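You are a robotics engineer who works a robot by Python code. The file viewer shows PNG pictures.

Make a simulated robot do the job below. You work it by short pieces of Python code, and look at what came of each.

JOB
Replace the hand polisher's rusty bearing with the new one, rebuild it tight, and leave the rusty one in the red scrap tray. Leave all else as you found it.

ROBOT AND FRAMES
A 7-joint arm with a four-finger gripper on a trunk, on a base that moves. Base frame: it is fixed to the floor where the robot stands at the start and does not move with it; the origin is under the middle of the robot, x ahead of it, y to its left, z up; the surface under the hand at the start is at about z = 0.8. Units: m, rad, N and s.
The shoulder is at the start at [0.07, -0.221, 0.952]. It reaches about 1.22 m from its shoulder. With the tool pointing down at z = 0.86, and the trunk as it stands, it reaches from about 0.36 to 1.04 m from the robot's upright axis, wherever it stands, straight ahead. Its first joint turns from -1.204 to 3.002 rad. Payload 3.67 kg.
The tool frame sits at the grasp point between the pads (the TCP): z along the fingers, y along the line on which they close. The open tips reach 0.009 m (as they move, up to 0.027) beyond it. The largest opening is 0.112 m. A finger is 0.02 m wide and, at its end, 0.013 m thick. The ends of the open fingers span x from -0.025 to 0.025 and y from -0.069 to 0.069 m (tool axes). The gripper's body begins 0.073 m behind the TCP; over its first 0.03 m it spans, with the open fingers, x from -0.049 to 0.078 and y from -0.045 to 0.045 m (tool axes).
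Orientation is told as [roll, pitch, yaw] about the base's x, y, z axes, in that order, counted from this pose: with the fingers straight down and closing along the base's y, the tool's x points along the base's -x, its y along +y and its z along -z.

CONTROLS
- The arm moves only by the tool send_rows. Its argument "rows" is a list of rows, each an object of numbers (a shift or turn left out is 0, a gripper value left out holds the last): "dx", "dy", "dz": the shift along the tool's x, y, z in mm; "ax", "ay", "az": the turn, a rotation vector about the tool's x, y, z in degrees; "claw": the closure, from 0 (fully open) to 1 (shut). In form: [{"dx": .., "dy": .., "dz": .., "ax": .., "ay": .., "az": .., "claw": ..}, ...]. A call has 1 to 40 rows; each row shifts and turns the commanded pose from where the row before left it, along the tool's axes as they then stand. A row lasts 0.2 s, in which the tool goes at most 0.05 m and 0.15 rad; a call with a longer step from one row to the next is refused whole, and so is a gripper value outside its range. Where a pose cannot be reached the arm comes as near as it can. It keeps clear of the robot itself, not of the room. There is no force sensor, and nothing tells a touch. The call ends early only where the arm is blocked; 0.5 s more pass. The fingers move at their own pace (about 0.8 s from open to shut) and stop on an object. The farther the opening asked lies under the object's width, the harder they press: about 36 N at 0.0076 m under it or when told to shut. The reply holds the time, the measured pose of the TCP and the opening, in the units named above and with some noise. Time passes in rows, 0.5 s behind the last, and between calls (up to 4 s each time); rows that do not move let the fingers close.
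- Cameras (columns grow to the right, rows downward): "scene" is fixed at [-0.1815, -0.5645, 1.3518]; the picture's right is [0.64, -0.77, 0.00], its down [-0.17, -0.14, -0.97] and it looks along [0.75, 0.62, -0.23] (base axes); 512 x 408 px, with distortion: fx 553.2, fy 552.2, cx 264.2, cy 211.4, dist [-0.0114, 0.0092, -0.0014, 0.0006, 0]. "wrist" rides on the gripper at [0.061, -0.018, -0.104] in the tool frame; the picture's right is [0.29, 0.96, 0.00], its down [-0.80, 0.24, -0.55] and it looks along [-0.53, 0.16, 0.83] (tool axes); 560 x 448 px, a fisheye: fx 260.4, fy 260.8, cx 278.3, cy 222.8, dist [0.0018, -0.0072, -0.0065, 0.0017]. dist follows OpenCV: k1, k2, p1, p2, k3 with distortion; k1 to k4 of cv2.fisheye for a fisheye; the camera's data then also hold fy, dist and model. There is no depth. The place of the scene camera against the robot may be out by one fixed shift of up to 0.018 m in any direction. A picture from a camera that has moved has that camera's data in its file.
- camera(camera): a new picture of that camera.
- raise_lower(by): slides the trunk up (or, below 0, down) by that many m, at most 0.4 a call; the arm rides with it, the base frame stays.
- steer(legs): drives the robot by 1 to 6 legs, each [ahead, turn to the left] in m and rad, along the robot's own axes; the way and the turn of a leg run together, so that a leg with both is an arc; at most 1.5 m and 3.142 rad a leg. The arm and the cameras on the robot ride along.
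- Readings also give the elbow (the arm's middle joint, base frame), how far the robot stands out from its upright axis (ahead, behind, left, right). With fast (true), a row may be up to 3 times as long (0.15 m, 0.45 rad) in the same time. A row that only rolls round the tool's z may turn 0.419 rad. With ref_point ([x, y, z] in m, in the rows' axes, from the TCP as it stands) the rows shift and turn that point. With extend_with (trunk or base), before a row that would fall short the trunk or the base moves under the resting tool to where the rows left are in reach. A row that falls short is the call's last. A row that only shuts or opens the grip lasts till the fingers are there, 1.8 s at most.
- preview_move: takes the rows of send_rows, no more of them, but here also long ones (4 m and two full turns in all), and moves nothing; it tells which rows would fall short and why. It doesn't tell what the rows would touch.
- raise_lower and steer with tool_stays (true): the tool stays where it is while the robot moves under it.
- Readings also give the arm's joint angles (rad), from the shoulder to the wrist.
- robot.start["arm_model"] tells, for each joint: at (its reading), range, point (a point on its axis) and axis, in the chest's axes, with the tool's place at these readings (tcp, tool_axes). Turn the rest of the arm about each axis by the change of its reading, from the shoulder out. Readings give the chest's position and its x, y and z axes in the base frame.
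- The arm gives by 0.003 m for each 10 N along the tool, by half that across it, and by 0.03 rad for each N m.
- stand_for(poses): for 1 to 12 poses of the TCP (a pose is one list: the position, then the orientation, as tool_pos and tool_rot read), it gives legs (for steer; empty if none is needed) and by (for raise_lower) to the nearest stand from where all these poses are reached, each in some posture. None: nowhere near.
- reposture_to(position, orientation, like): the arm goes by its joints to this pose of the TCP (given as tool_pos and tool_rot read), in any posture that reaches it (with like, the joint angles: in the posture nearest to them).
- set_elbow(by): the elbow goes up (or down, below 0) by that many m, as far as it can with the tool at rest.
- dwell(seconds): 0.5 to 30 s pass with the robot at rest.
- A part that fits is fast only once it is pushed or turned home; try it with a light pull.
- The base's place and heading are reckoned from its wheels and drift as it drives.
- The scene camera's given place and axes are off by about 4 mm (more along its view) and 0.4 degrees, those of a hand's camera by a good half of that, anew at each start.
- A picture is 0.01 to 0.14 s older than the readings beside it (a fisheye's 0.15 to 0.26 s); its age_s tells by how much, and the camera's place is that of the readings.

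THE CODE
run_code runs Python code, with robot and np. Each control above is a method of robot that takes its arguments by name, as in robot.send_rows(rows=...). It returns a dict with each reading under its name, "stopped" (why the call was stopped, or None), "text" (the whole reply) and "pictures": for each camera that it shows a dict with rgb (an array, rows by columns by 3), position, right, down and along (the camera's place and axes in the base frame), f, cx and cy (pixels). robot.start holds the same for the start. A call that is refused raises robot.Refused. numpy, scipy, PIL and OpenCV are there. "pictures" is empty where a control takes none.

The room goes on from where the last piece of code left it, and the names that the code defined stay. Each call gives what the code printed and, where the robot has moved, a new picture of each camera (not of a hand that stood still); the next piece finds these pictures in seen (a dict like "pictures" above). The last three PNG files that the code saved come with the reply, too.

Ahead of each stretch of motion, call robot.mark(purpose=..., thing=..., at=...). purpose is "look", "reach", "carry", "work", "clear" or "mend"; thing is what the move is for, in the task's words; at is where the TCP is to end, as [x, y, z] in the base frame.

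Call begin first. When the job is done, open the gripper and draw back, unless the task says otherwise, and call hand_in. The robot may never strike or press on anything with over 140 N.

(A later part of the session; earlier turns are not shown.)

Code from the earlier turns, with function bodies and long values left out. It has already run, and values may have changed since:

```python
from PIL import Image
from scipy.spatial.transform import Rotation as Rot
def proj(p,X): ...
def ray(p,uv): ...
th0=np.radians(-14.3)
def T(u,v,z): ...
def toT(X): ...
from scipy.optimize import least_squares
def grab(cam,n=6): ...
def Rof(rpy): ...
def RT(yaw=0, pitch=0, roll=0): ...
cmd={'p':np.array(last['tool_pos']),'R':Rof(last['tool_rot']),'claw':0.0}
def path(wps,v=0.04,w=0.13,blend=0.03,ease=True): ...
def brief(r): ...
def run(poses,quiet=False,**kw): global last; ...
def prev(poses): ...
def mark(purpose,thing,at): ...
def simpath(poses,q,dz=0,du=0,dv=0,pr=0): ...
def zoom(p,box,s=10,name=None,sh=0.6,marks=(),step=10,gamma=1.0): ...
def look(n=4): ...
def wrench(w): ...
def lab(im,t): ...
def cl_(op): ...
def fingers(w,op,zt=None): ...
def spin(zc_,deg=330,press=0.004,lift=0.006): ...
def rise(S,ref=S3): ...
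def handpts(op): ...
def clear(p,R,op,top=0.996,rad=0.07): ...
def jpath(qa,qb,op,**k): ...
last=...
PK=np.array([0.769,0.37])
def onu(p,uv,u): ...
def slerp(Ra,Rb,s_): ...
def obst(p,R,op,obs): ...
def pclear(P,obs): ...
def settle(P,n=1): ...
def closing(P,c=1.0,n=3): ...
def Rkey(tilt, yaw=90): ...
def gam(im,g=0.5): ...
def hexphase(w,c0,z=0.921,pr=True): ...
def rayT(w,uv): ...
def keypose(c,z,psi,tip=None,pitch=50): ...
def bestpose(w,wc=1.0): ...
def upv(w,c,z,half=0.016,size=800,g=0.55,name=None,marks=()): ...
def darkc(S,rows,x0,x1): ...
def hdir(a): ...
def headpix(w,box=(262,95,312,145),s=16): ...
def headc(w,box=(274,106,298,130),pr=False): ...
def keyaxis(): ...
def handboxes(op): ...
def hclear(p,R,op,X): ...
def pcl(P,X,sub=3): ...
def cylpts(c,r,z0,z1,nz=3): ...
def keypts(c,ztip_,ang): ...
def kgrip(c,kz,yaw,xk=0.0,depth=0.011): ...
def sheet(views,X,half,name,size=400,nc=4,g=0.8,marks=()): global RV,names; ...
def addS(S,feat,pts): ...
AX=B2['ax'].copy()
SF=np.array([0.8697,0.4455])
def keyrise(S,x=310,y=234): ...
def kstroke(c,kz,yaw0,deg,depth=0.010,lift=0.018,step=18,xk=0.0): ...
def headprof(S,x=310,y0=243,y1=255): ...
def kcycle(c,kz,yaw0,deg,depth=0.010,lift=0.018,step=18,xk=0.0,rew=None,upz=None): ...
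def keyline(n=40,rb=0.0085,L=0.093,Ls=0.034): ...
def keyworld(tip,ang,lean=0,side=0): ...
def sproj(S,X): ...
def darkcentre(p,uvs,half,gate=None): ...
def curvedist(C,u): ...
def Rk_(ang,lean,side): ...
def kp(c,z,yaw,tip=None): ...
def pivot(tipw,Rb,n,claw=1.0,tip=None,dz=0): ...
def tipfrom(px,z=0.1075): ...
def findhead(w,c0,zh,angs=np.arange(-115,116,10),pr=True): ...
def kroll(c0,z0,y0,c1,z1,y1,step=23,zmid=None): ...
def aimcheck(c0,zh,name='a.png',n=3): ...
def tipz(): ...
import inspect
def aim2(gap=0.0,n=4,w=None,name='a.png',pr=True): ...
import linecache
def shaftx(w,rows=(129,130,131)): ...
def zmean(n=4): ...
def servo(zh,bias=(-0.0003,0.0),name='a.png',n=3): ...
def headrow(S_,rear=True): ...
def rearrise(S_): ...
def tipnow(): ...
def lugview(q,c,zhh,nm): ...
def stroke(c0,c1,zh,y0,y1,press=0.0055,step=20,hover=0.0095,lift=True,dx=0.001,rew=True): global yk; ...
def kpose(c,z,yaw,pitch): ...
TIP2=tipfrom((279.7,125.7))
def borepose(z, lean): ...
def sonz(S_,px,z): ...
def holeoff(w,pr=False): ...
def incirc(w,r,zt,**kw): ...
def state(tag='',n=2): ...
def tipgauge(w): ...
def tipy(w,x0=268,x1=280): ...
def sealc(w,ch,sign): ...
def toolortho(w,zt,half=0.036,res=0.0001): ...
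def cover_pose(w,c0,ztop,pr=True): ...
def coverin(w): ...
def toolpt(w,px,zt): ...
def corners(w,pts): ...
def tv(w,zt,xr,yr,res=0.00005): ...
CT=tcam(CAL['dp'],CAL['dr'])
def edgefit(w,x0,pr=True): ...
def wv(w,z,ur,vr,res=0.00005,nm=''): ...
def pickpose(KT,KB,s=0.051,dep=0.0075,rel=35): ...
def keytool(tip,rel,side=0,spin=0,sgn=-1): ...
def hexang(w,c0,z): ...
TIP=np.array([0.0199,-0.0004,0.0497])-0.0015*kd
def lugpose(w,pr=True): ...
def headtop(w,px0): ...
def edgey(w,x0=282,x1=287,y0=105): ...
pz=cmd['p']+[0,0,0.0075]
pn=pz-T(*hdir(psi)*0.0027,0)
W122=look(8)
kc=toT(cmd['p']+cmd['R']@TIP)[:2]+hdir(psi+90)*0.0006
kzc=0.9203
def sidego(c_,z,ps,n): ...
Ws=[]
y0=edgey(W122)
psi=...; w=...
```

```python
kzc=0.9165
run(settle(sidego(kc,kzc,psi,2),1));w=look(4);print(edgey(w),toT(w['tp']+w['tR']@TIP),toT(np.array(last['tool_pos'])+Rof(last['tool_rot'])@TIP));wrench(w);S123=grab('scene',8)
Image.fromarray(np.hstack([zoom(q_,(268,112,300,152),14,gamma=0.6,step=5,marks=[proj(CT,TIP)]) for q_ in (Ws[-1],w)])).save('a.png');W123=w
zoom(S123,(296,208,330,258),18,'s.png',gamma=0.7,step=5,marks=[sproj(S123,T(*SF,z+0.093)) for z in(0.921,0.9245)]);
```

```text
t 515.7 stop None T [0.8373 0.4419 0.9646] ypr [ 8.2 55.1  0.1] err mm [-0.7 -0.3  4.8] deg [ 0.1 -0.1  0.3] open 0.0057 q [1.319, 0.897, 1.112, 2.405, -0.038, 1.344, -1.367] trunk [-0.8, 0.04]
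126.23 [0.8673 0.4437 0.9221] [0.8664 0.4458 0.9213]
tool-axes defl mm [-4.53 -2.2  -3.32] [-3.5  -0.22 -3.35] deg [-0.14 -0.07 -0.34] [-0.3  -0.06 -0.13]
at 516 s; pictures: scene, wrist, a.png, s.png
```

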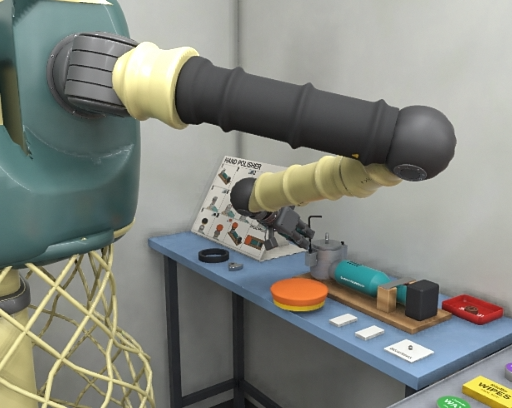

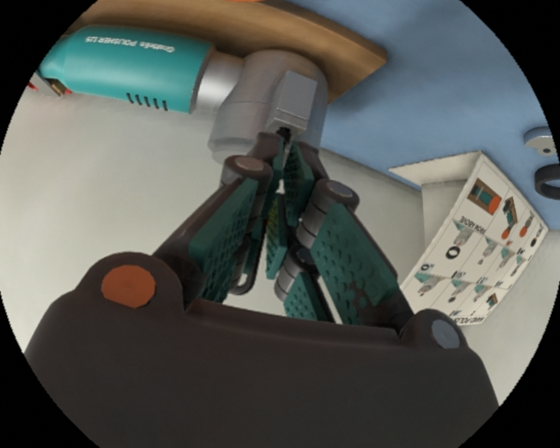

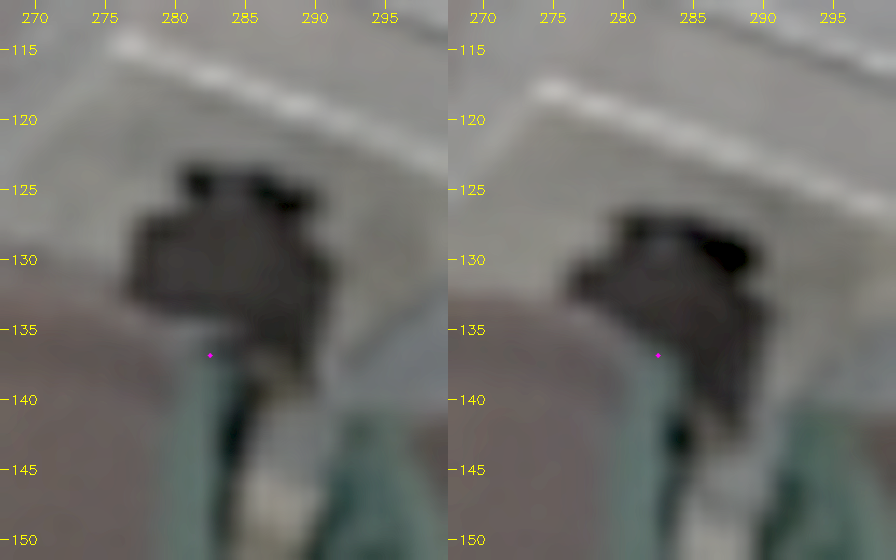

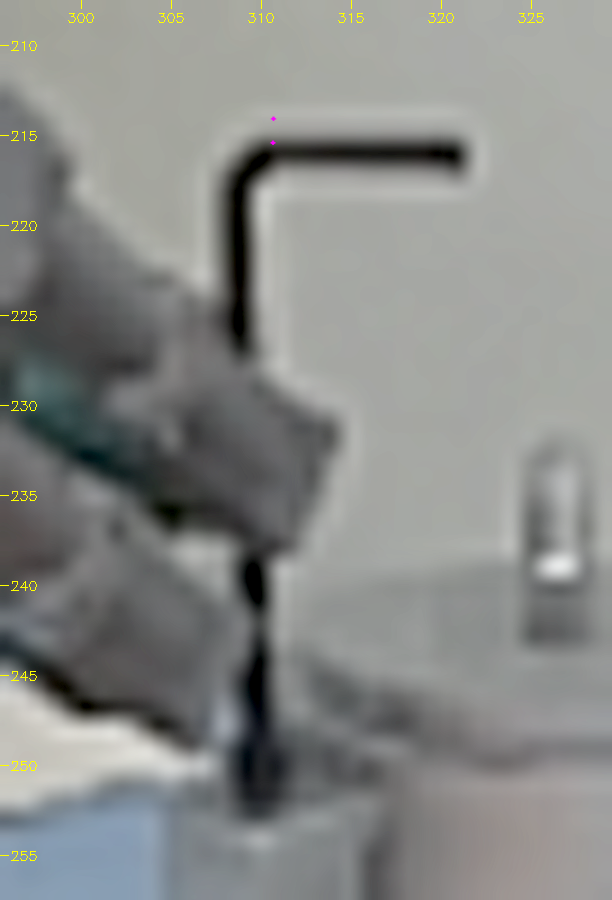

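```python
kc=toT(cmd['p']+cmd['R']@TIP)[:2]+[0.0008,0];pit=55
def sidego(c_,z,ps,pt_,n):
    t0=toT(cmd['p']+cmd['R']@TIP);wt=np.ones(n);wt[0]=wt[-1]=0.5
    return [keypose(t0[:2]+(c_-t0[:2])*f,t0[2]+(z-t0[2])*f,psi+(ps-psi)*f,pitch=pit+(pt_-pit)*f)+(1.0,) for f in np.cumsum(wt)/wt.sum()]
P=sidego(kc,0.916,-22,51.5,7);print(pclear(P,[(AX,0.045,0.93),(AX,0.01,0.96),(PK,0.07,0.866)]));r=prev(P)
if 'every row' in r['text']:
    mark('work','front screw',P[-1][0]);run(settle(P,1));psi=-22;pit=51.5
    W124=look(4);S124=grab('scene',8);print(edgey(W124));wrench(W124)
    zoom(W124,(225,110,315,310),5,'a.png',gamma=0.6,marks=proj(CT,keytool(TIP,38.5))[::3])
    zoom(S124,(296,208,330,258),18,'s.png',gamma=0.7,step=5,marks=[sproj(S124,T(*SF,z)) for z in(0.95,0.98,1.0,1.014)]);
```

```text
[0.037, 0.037, 0.036, 0.036, 0.035, 0.034, 0.033]
every row is in reach
t 517.5 stop None T [0.8418 0.4552 0.966 ] ypr [-21.9  52.    0.5] err mm [-1.5 -1.   5. ] deg [ 0.1 -0.6  0.5] open 0.0057 q [1.216, 0.679, 1.304, 2.323, 0.236, 1.873, -1.105] trunk [-0.8, 0.04]
126.79
tool-axes defl mm [-5.14 -1.79 -4.47] [-3.26 -1.49 -3.9 ] deg [-0.48 -0.44 -0.14] [-0.59 -0.47 -0.06]
at 518 s; pictures: scene, wrist, a.png, s.png
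```

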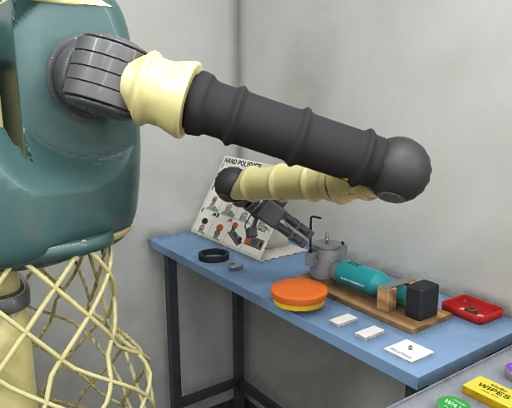

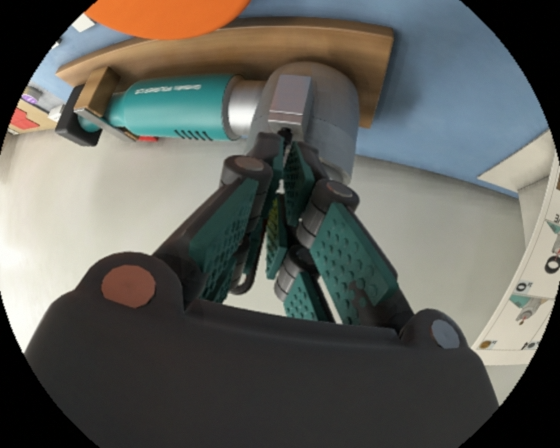

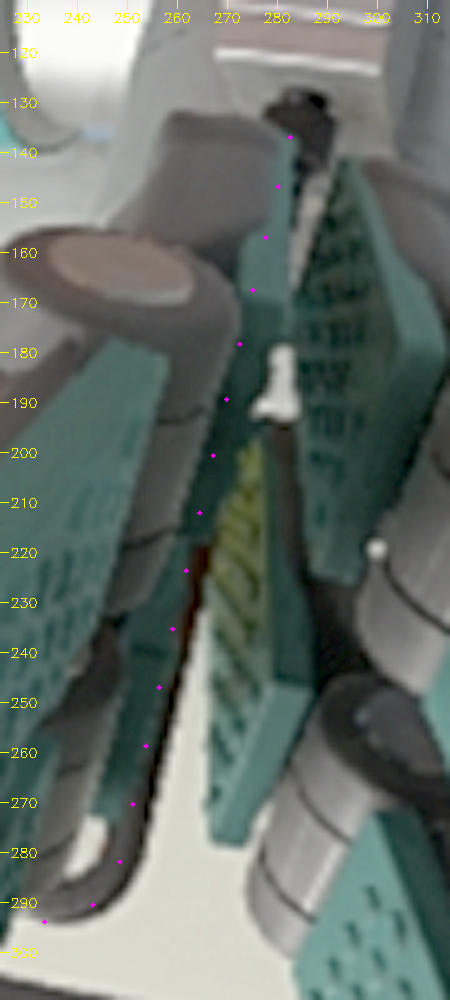

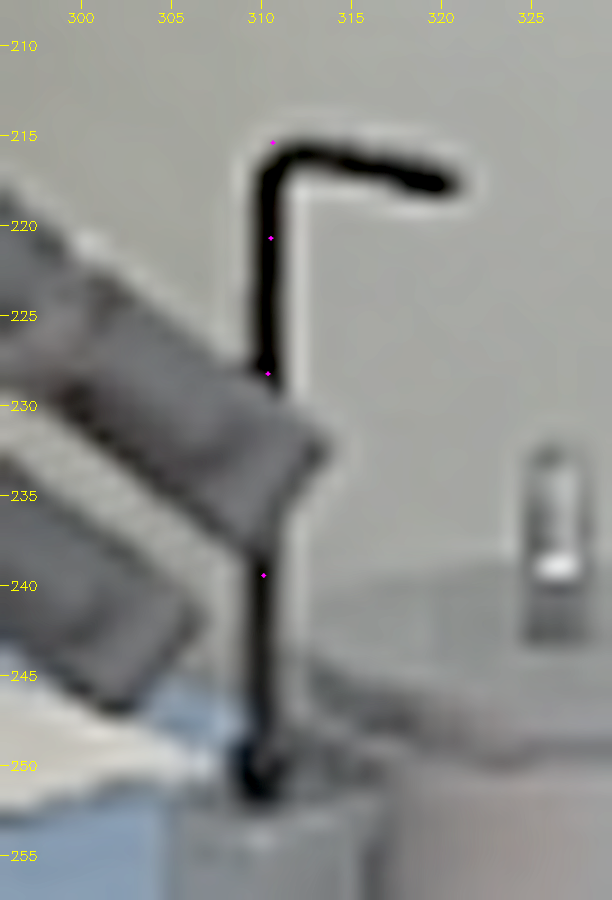

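```python
mark('clear','hex key',cmd['p'])
pu=cmd['p']+[0,0,0.0018];c1_=cl_(0.016)
run([(pu,cmd['R'],1.0),(pu,cmd['R'],c1_),(pu,cmd['R'],c1_),(pu,cmd['R'],c1_)]);W125=look(4);S125=grab('scene',8)
zoom(W125,(205,110,315,310),5,'a.png',gamma=0.6)
zoom(S125,(296,208,330,258),18,'s.png',gamma=0.7,step=5,marks=[sproj(S125,T(*SF,z)) for z in(0.95,0.98,1.0,1.014)]);
```

```text
t 518.6 stop None T [0.8427 0.4554 0.9645] ypr [-21.6  51.2  -0.1] err mm [-0.6 -0.9  1.7] deg [0.  0.3 0.3] open 0.0159 q [1.216, 0.681, 1.307, 2.318, 0.248, 1.869, -1.108] trunk [-0.8, 0.04]
at 519 s; pictures: scene, wrist, a.png, s.png
```

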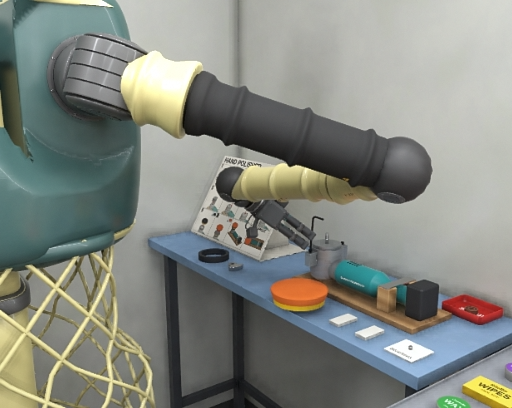

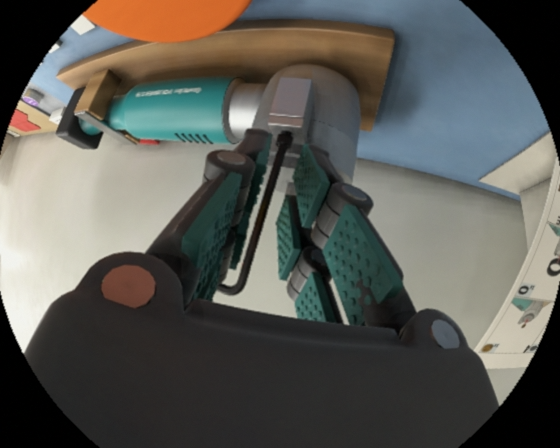

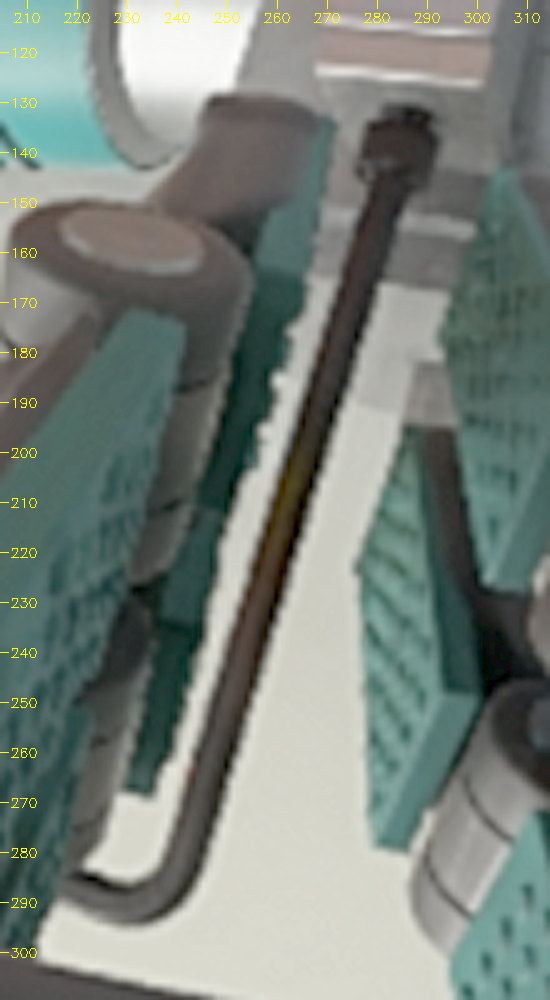

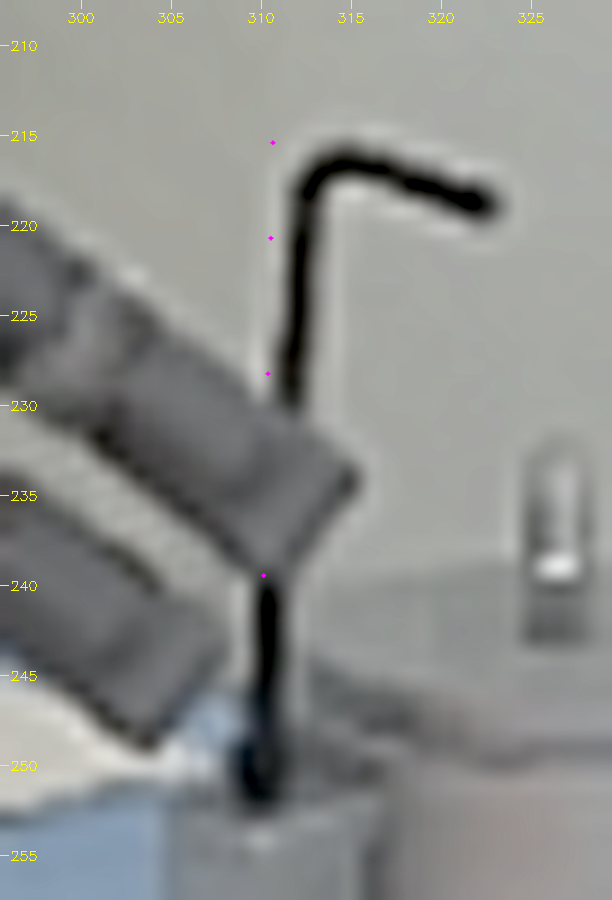

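```python
def linecx(w,y,x0,x1):
    g=w['rgb'].astype(float).mean(2)[y,x0:x1];wt=np.clip((g.max()-g)/(g.max()-np.sort(g)[2]),0,1);return (wt*np.arange(x0,x1)).sum()/wt.sum()
a=np.radians(38.0);kd=np.array([np.cos(a),0,np.sin(a)]);nn=np.array([np.sin(a),0,-np.cos(a)])
for y,x0,x1 in ((170,266,287),(190,259,280),(210,253,273),(230,247,266),(250,242,260),(270,235,255)):
    x=linecx(W125,y,x0,x1);d=ray(CT,(x,y));X=CT['position']+d*((TIP-CT['position'])@nn)/(d@nn);print(y,round(x,1),'from tip',round((TIP-X)@kd*1000,1),'y',round(X[1]*1000,2))
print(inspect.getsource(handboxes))
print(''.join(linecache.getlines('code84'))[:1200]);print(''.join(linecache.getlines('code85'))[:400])
```

```text
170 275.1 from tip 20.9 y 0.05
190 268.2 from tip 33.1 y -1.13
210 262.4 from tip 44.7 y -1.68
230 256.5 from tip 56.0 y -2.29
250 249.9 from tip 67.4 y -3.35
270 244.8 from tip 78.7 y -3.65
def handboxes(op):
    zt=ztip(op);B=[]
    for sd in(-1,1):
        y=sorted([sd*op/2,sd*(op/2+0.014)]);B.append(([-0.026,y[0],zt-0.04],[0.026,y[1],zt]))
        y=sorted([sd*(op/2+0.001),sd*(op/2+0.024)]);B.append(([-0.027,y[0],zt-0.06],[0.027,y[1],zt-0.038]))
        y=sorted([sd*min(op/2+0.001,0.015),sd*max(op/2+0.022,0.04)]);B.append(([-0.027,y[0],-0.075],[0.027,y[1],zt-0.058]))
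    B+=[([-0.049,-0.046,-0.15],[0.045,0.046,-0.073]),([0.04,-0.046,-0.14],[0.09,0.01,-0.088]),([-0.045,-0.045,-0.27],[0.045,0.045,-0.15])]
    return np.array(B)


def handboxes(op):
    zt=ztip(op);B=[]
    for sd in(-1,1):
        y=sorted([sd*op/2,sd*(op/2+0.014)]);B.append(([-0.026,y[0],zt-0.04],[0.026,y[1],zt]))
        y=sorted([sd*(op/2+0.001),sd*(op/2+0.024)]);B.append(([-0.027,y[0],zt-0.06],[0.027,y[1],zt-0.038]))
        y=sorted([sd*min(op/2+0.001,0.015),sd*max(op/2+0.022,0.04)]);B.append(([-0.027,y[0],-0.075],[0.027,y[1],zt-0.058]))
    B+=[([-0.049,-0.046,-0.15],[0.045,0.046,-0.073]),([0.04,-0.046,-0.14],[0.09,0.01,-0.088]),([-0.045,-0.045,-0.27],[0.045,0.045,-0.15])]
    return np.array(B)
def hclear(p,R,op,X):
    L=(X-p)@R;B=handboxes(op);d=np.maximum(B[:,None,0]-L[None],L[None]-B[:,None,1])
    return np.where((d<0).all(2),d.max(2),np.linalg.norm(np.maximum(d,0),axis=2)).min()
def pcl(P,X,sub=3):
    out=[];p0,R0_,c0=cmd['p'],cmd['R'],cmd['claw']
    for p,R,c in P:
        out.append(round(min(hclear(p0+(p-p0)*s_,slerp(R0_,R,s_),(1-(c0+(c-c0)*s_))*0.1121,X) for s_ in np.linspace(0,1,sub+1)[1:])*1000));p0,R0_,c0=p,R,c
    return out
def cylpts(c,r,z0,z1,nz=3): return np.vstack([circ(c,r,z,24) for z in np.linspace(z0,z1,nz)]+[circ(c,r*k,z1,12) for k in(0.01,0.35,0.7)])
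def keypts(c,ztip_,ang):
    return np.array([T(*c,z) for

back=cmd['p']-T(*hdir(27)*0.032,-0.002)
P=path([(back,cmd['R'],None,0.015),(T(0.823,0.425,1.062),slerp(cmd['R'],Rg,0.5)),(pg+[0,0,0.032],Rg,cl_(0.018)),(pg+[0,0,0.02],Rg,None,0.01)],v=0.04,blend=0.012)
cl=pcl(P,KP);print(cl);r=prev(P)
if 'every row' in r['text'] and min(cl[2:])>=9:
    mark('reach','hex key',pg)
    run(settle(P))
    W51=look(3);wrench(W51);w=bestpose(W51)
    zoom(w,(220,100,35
at 519 s; pictures: none, as the robot has not moved
```

```python
def keyR(ang,lean,side): return Rot.from_rotvec([0,0,th0+np.radians(ang)]).as_matrix()@Rot.from_rotvec([np.radians(side),np.radians(lean),0]).as_matrix()
def topgrip(tip,ang,lean,side,tp=np.array([0.015,0,0.1075])):
    R=keyR(ang,lean,side)@np.diag([-1.,1,-1]);return T(*tip)-R@tp,R
ktip=np.array([0.8695,0.4453,0.9198]);kpar=(-112,3.8,-2.6)
KP=keyworld(ktip,*kpar);pg,Rg=topgrip(ktip,*kpar);ax_=-Rg[:,2]
back=cmd['p']-T(*hdir(psi)*0.032,-0.002)
mid=T(*(ktip[:2]-hdir(psi)*0.052),1.066)
P=path([(back,cmd['R'],None,0.016),(mid,slerp(cmd['R'],Rg,0.5)),(pg+ax_*0.034,Rg,cl_(0.02)),(pg+ax_*0.021,Rg,None,0.01)],v=0.04,w=0.14,blend=0.012)
cl=pcl(P,KP);print(cl);r=prev(P);Q,e=simpath(P,np.array(last['joint angles']),pr=4)
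zoom(S125,(296,208,330,258),18,'s.png',gamma=0.7,step=5,marks=sproj(S125,KP)[::4]);
if 'every row' in r['text'] and min(cl[2:])>=8:
    mark('reach','hex key',pg)
    run(settle(P,2));W126=look(4);S126=grab('scene',8);q=bestpose(W126,0)
    zoom(W126,(220,100,330,270),6,'a.png',marks=list(proj(q,KP)[::4]),gamma=0.7)
    zoom(S126,(296,208,330,258),18,'s.png',gamma=0.7,step=5,marks=sproj(S126,KP)[::4]);
```

```text
[4, 8, 20, 25, 23, 22, 23, 27, 36, 41, 36, 31, 27, 24, 22, 22, 17, 13]
every row is in reach
0 [ 1.21  0.67  1.31  2.33  0.24  1.89 -1.09] 0.0 elb [0.72 0.05 1.19] wr [0.68 0.52 1.1 ]
4 [ 1.31  0.63  1.35  2.35  0.58  1.96 -0.75] 0.0 elb [0.75 0.07 1.23] wr [0.69 0.54 1.16]
8 [ 1.31  0.67  1.61  2.31  1.    1.95 -0.42] 0.0 elb [0.74 0.05 1.24] wr [0.75 0.53 1.26]
12 [ 1.22  0.78  1.81  2.2   1.24  1.82 -0.16] 0.0 elb [0.7  0.01 1.22] wr [0.82 0.47 1.28]
16 [1.14 0.86 1.92 2.12 1.38 1.66 0.01] 0.0 elb [ 0.66 -0.03  1.21] wr [0.87 0.4  1.27]
17 [1.13 0.86 1.92 2.12 1.37 1.65 0.01] 0.0 elb [ 0.66 -0.03  1.21] wr [0.87 0.4  1.27]
t 522.7 stop None T [0.8674 0.4209 1.0492] ypr [-111.9   -4.    -2.8] err mm [ 1.3 -0.5  2.3] deg [0.2 0.1 0.2] open 0.0201 q [1.354, 0.894, 1.653, 2.115, 1.454, 1.496, 0.028] trunk [-0.8, 0.04]
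at 523 s; pictures: scene, wrist, a.png, s.png
```

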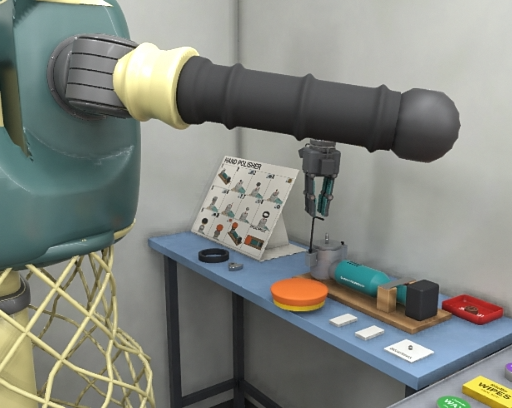

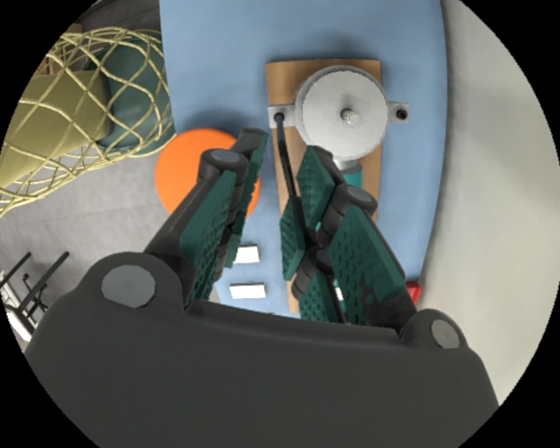

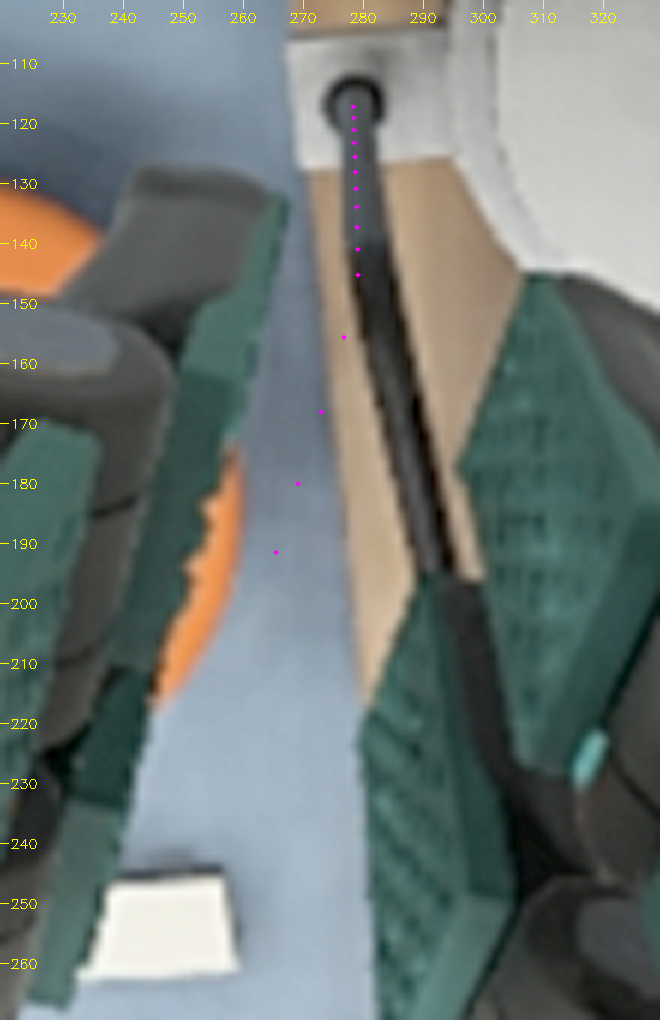

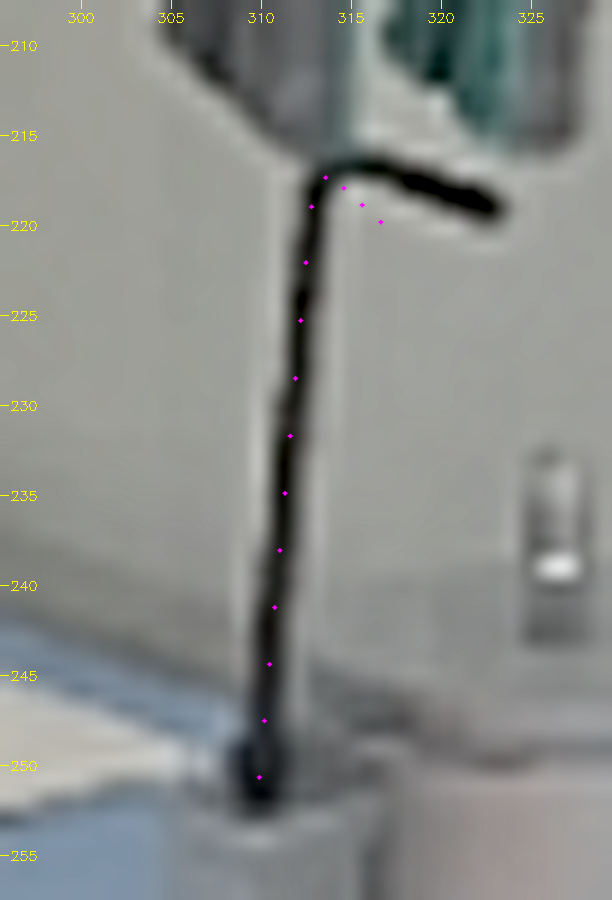

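```python
def fitkey(q,S_,pw,ps,x0,tip0):
    def dist(pts,poly):
        a=poly[:-1];b=poly[1:];out=[]
        for p in pts:
            t=np.clip(((p-a)*(b-a)).sum(1)/((b-a)**2).sum(1),0,1);D=p-(a+t[:,None]*(b-a));i=np.argmin((D**2).sum(1));out.append(np.cross((b-a)[i]/np.linalg.norm((b-a)[i]),D[i]))
        return np.array(out)
    def f(x):
        K=keyworld(tip0+x[3:]/1000,*x[:3]);return np.r_[dist(np.array(pw),proj(q,K)),dist(np.array(ps[:-1]),sproj(S_,K))*2,(sproj(S_,K[-1])-ps[-1])*1.0,x[3:]*0.5]
    s=least_squares(f,np.r_[x0,0,0,0]);print(s.x.round(2),np.abs(s.fun).max().round(2));return s.x[:3],tip0+s.x[3:]/1000
pw=[(linecx(W126,y,x0,x1),y) for y,x0,x1 in ((124,273,286),(132,273,287),(138,273,288),(155,275,290),(165,277,293),(175,279,294),(188,283,298))];print(np.round(pw,1))
def scx(S_,y,x0,x1): return (linecx(S_,y,x0,x1),y)
def scy(S_,x,y0,y1):
    g=S_['rgb'].astype(float).mean(2)[y0:y1,x];wt=np.clip((np.median(np.sort(g)[-3:])-g),0,None);return (x,(wt*np.arange(y0,y1)).sum()/wt.sum())
ps=[scx(S126,y,307,317) for y in (222,227,232,237)]+[scy(S126,318,215,221),scy(S126,321,216,222),(323.2,219.1)];print(np.round(ps,1))
kpar,ktip=fitkey(q,S126,pw,ps,[-80,5,0],np.array([0.8695,0.4453,0.9198]));KP=keyworld(ktip,*kpar)
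zoom(W126,(250,100,320,220),8,'a.png',marks=list(proj(q,KP)[::3]),gamma=0.7);zoom(S126,(296,208,330,258),18,'s.png',gamma=0.7,step=5,marks=sproj(S126,KP)[::3]);
```

```text
[[279.6 124. ]
 [279.7 132. ]
 [280.2 138. ]
 [283.1 155. ]
 [285.9 165. ]
 [288.3 175. ]
 [291.2 188. ]]
[[311.9 222. ]
 [311.4 227. ]
 [311.6 232. ]
 [310.7 237. ]
 [318.  217.4]
 [321.  218.5]
 [323.2 219.1]]
[-81.37   2.93  -0.72   0.58   0.34   0.4 ] 0.65
at 523 s; pictures: a.png, s.png
```

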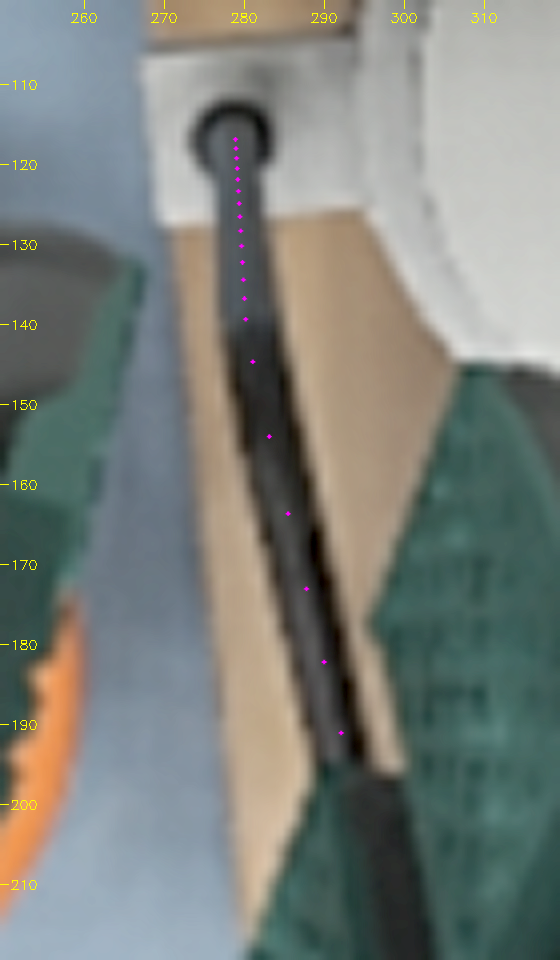

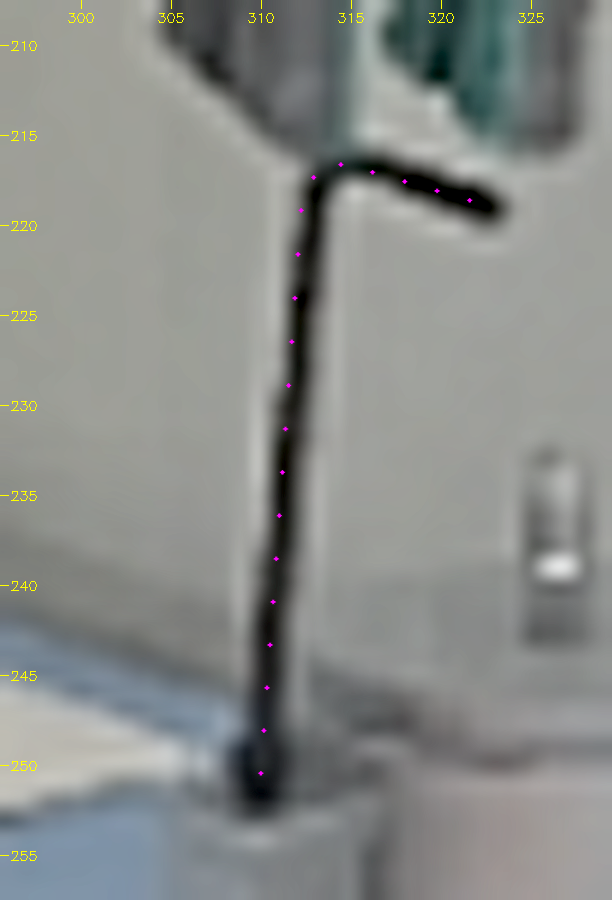

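```python
pg,Rg=topgrip(ktip,*kpar,tp=np.array([0.0155,0,0.1065]));pg=pg-T(0.001,-0.0004,0.002);ax_=-Rg[:,2]
P=closing(path([(pg+ax_*0.017,Rg,cl_(0.018),0.02),(pg,Rg,None,0.01)],w=0.14,blend=0.003),n=3);print(pcl(P[:-3],KP))
run(P);W127=look(4);S127=grab('scene',6);wrench(W127)
zoom(W127,(255,100,310,160),13,'a.png',gamma=0.6,marks=[proj(CT,np.array([0.0155,0,0.1065]))]);zoom(S127,(296,208,330,258),18,'s.png',gamma=0.7,step=5);
print(W127['rgb'][110:130,279:284].mean((1,2)).round())
```

```text
[7, 5, 4, 4, 6, 8, 8]
t 525.4 stop None T [0.8737 0.426  1.0248] ypr [-81.2  -3.   -0.9] err mm [0.2 0.5 1. ] deg [0.1 0.2 0.2] open 0.0054 q [1.339, 0.862, 1.618, 2.082, 1.415, 1.494, -0.506] trunk [-0.8, 0.04]
tool-axes defl mm [-0.07 -0.59 -1.2 ] [ 0.48  0.26 -1.02] deg [ 0.39  0.03 -0.34] [ 0.21  0.1  -0.24]
[152. 155. 151. 146. 142. 140. 129.  86.  37.  21.  30.  41.  49.  53.  54.  52.  49.  49.  49.  51.]
at 525 s; pictures: scene, wrist, a.png, s.png
```

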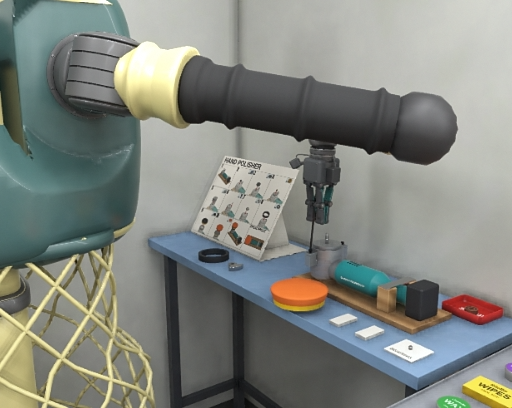

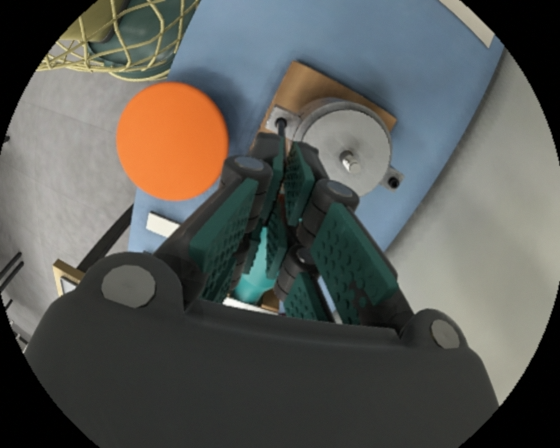

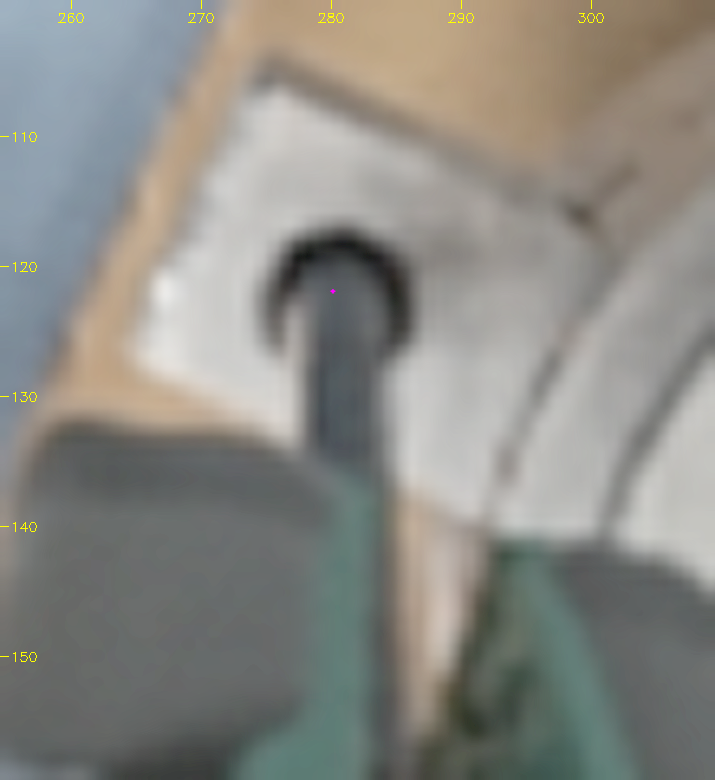

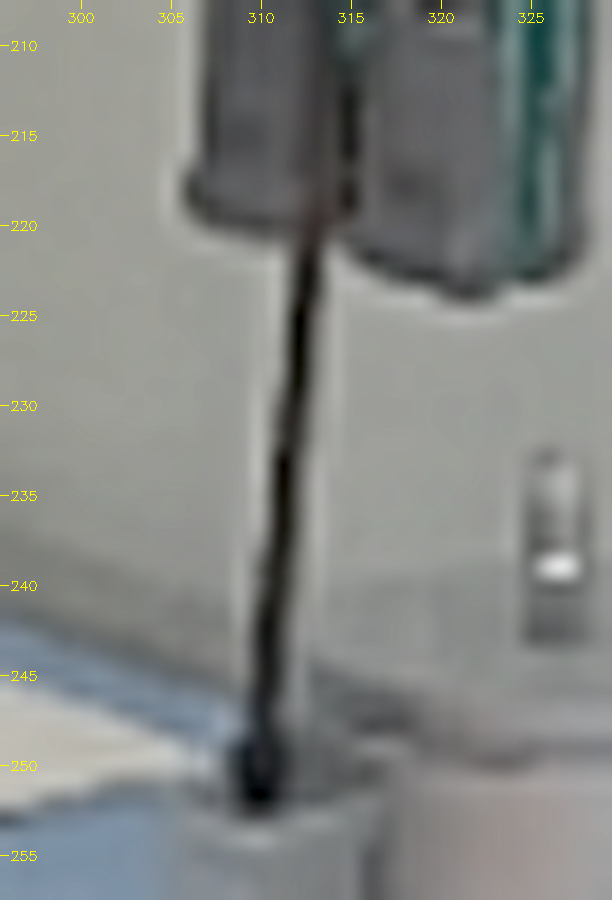

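```python
import inspect
import linecache
ks=[k for k in linecache.cache if k.startswith('code')]
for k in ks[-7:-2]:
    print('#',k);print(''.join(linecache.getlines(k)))
w=look(4);S=grab('scene',6)
zoom(w,(230,60,340,180),8,'a.png',gamma=0.55)
Image.fromarray(w['rgb']).save('b.png');Image.fromarray(S['rgb']).save('c.png')
print(TIP2,tipfrom((280.5,122),0.1055),toT(cmd['p']),brief(last))
```

```text
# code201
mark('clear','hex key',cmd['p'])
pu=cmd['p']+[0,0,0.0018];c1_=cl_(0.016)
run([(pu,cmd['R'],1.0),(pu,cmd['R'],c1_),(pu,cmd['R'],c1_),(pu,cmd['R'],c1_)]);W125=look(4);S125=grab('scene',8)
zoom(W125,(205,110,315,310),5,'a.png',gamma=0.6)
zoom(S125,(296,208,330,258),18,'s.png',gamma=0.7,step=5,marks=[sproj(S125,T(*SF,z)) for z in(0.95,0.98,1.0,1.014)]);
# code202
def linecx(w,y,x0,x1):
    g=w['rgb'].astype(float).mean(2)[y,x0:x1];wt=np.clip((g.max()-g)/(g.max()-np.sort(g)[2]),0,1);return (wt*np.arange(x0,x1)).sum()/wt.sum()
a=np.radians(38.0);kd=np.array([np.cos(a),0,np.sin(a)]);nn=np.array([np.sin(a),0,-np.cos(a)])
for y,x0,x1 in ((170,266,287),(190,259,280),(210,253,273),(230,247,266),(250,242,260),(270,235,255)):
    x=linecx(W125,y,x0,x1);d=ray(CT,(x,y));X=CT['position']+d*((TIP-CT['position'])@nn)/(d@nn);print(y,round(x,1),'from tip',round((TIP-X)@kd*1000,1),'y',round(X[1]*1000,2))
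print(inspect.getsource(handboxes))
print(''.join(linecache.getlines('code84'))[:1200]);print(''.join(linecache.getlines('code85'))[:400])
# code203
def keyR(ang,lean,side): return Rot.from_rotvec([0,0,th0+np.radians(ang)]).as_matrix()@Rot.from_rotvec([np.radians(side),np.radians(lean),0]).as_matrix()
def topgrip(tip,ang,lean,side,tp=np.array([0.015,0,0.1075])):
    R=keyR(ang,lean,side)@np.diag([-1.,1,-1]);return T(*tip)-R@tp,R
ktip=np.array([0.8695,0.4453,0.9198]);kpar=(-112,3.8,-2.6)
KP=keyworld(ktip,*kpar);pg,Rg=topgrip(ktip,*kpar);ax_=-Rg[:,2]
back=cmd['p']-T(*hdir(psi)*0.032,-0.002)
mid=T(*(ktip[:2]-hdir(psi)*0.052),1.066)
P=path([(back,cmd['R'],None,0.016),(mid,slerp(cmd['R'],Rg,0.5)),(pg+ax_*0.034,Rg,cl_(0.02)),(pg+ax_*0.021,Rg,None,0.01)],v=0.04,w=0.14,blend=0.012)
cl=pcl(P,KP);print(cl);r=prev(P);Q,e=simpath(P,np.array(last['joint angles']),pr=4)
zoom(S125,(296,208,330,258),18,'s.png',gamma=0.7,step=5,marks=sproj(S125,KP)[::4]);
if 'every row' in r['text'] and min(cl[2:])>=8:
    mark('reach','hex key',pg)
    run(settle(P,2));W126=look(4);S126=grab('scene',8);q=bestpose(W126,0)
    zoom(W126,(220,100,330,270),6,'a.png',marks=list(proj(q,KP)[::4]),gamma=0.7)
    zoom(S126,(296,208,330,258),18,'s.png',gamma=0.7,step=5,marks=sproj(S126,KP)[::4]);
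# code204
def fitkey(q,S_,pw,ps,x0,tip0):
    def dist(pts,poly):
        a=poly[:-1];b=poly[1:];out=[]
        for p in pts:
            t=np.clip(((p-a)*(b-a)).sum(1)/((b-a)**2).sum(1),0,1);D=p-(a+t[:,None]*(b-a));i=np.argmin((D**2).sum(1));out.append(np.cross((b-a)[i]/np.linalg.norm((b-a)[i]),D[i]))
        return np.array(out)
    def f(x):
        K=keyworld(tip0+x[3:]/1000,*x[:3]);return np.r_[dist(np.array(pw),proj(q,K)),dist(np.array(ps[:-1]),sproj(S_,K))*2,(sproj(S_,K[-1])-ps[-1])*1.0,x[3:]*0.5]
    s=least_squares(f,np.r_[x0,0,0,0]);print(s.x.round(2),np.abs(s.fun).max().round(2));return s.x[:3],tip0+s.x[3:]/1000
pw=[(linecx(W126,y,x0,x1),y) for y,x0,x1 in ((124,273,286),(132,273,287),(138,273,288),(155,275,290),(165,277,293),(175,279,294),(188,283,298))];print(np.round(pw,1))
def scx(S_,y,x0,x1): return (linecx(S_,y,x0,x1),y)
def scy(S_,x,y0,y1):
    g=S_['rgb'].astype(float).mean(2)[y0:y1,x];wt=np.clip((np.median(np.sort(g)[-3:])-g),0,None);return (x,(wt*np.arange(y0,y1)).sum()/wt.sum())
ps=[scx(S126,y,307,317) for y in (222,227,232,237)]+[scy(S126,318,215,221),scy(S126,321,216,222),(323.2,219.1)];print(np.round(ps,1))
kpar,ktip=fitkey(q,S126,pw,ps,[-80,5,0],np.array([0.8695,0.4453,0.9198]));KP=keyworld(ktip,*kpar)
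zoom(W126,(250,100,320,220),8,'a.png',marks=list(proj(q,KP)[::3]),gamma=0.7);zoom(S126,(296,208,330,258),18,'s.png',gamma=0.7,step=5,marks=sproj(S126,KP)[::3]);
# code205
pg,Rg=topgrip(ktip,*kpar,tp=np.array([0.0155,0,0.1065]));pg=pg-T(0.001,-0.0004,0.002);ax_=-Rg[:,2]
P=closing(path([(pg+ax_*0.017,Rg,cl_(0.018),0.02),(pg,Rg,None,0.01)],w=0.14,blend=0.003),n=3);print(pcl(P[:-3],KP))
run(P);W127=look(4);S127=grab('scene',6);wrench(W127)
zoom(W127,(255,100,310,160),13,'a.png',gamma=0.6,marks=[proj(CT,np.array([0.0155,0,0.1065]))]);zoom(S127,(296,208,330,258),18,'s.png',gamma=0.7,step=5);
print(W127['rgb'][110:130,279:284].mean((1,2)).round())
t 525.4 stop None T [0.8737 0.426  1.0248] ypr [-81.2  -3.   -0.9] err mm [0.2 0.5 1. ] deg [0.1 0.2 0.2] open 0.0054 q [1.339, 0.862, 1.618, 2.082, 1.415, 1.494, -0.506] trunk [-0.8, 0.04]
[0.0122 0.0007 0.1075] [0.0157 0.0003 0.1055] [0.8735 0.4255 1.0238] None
at 525 s; pictures: a.png, b.png, c.png
```

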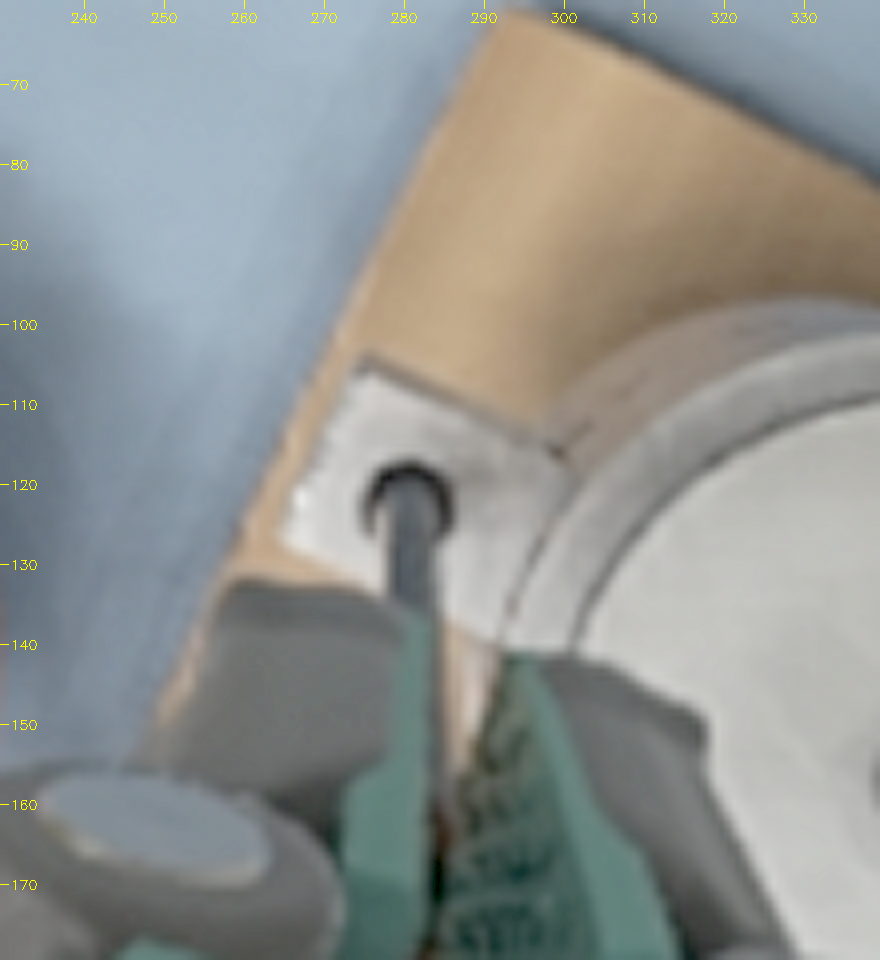

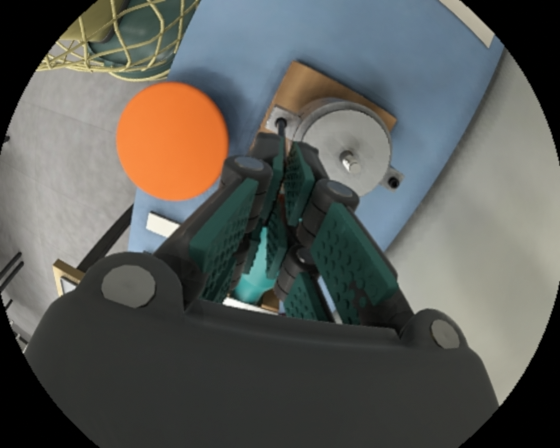

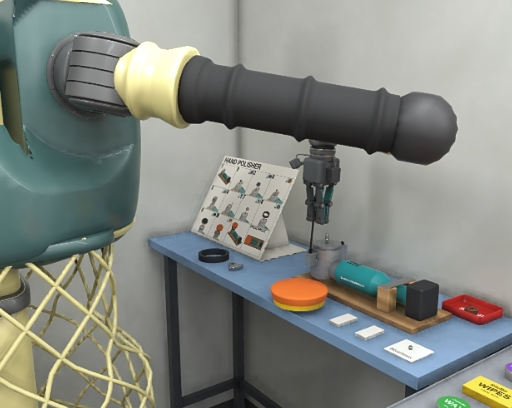

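```python
zhF=0.9248
def caltip(zh,c0,n=6,pr=True):
    """key tip in the tool frame, from the head seen while the key is in its socket"""
    w=look(n);c=findhead(w,c0,zh,pr=False);tp=w['tR'].T@(T(*c,zh-0.0033)-w['tp'])
    if pr: print('head',np.round(c,4),'tip in tool',np.round(tp,4),'shaft',round(shaftx(w),2))
    return w,c,tp
w,c,tp=caltip(zhF,SF,8)
TIP2=tp.copy();yk=-81
t0=tipnow();print('cmd tip',t0)
def kturn(c1,z1,y1,step=18,nb=4):
    """turn the seated key to yaw y1; any lean and offset fade out over the first rows"""
    t0=tipnow();n=max(2,int(np.ceil(abs(y1-yk)/step)));wt=np.ones(n+1);wt[0]=wt[-1]=0.5;out=[]
    L=Rot.from_matrix(cmd['R']@RT(yk).T).as_rotvec()
    for i,s_ in enumerate(np.cumsum(wt)/wt.sum()):
        f=min(1,(i+1)/nb);R=Rot.from_rotvec(L*(1-f)).as_matrix()@RT(yk+(y1-yk)*s_)
        c=t0[:2]+(np.array(c1)-t0[:2])*f;z=t0[2]+(z1-(y1-yk)/360*0.001*(1-s_)-t0[2])*f
        out.append((T(*c,z)-R@TIP2,R,1.0))
    return out
CF=np.array([0.8694,0.4458])
P=kturn(CF,0.9175,-262,step=16)
mark('work','front screw',P[-1][0])
run(settle(P,1),fast=True);yk=-262;turnF=50+181
w,t=tipz();zhF=0.9249-turnF/360*0.001
W128,c,tp=caltip(zhF,SF,6);S128=grab('scene',8);headrow(S128,False)
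zoom(W128,(255,100,310,160),13,'a.png',gamma=0.6,marks=[proj(CT,TIP2)]);zoom(S128,(296,208,330,258),18,'s.png',gamma=0.7,step=5);
```

```text
head [0.8683 0.4452] tip in tool [0.015  0.0004 0.1044] shaft 280.9
cmd tip [0.8696 0.4455 0.9203]
t 528.4 stop None T [0.8677 0.4605 1.0253] ypr [98.2  0.2  0.3] err mm [-0.  -0.2  3.4] deg [0.2 0.4 0.2] open 0.0054 q [1.199, 0.77, 1.784, 2.087, 1.325, 1.656, 2.709] trunk [-0.8, 0.04]
tip z [0.9214 0.9209] tip-cmd [0.3 0.3 3.6] twist 0.22
head [0.8703 0.4465] tip in tool [0.0146 0.0008 0.1048] shaft 280.85
[[ 87  91  61  33  61  93  96]
 [ 75  82  59  34  60  93  82]
 [ 88  80  54  32  60  89  80]
 [107 107  68  34  62  88  79]
 [110 114  58  34  67  76  71]
 [119  90  41  34  54  61  67]
 [131  76  27  30  28  50  65]
 [ 96  67  26  20  22  58  67]
 [ 81  73  35  26  43  66  69]
 [106  93  68  61  75  95 105]]
at 528 s; pictures: scene, wrist, a.png, s.png
```

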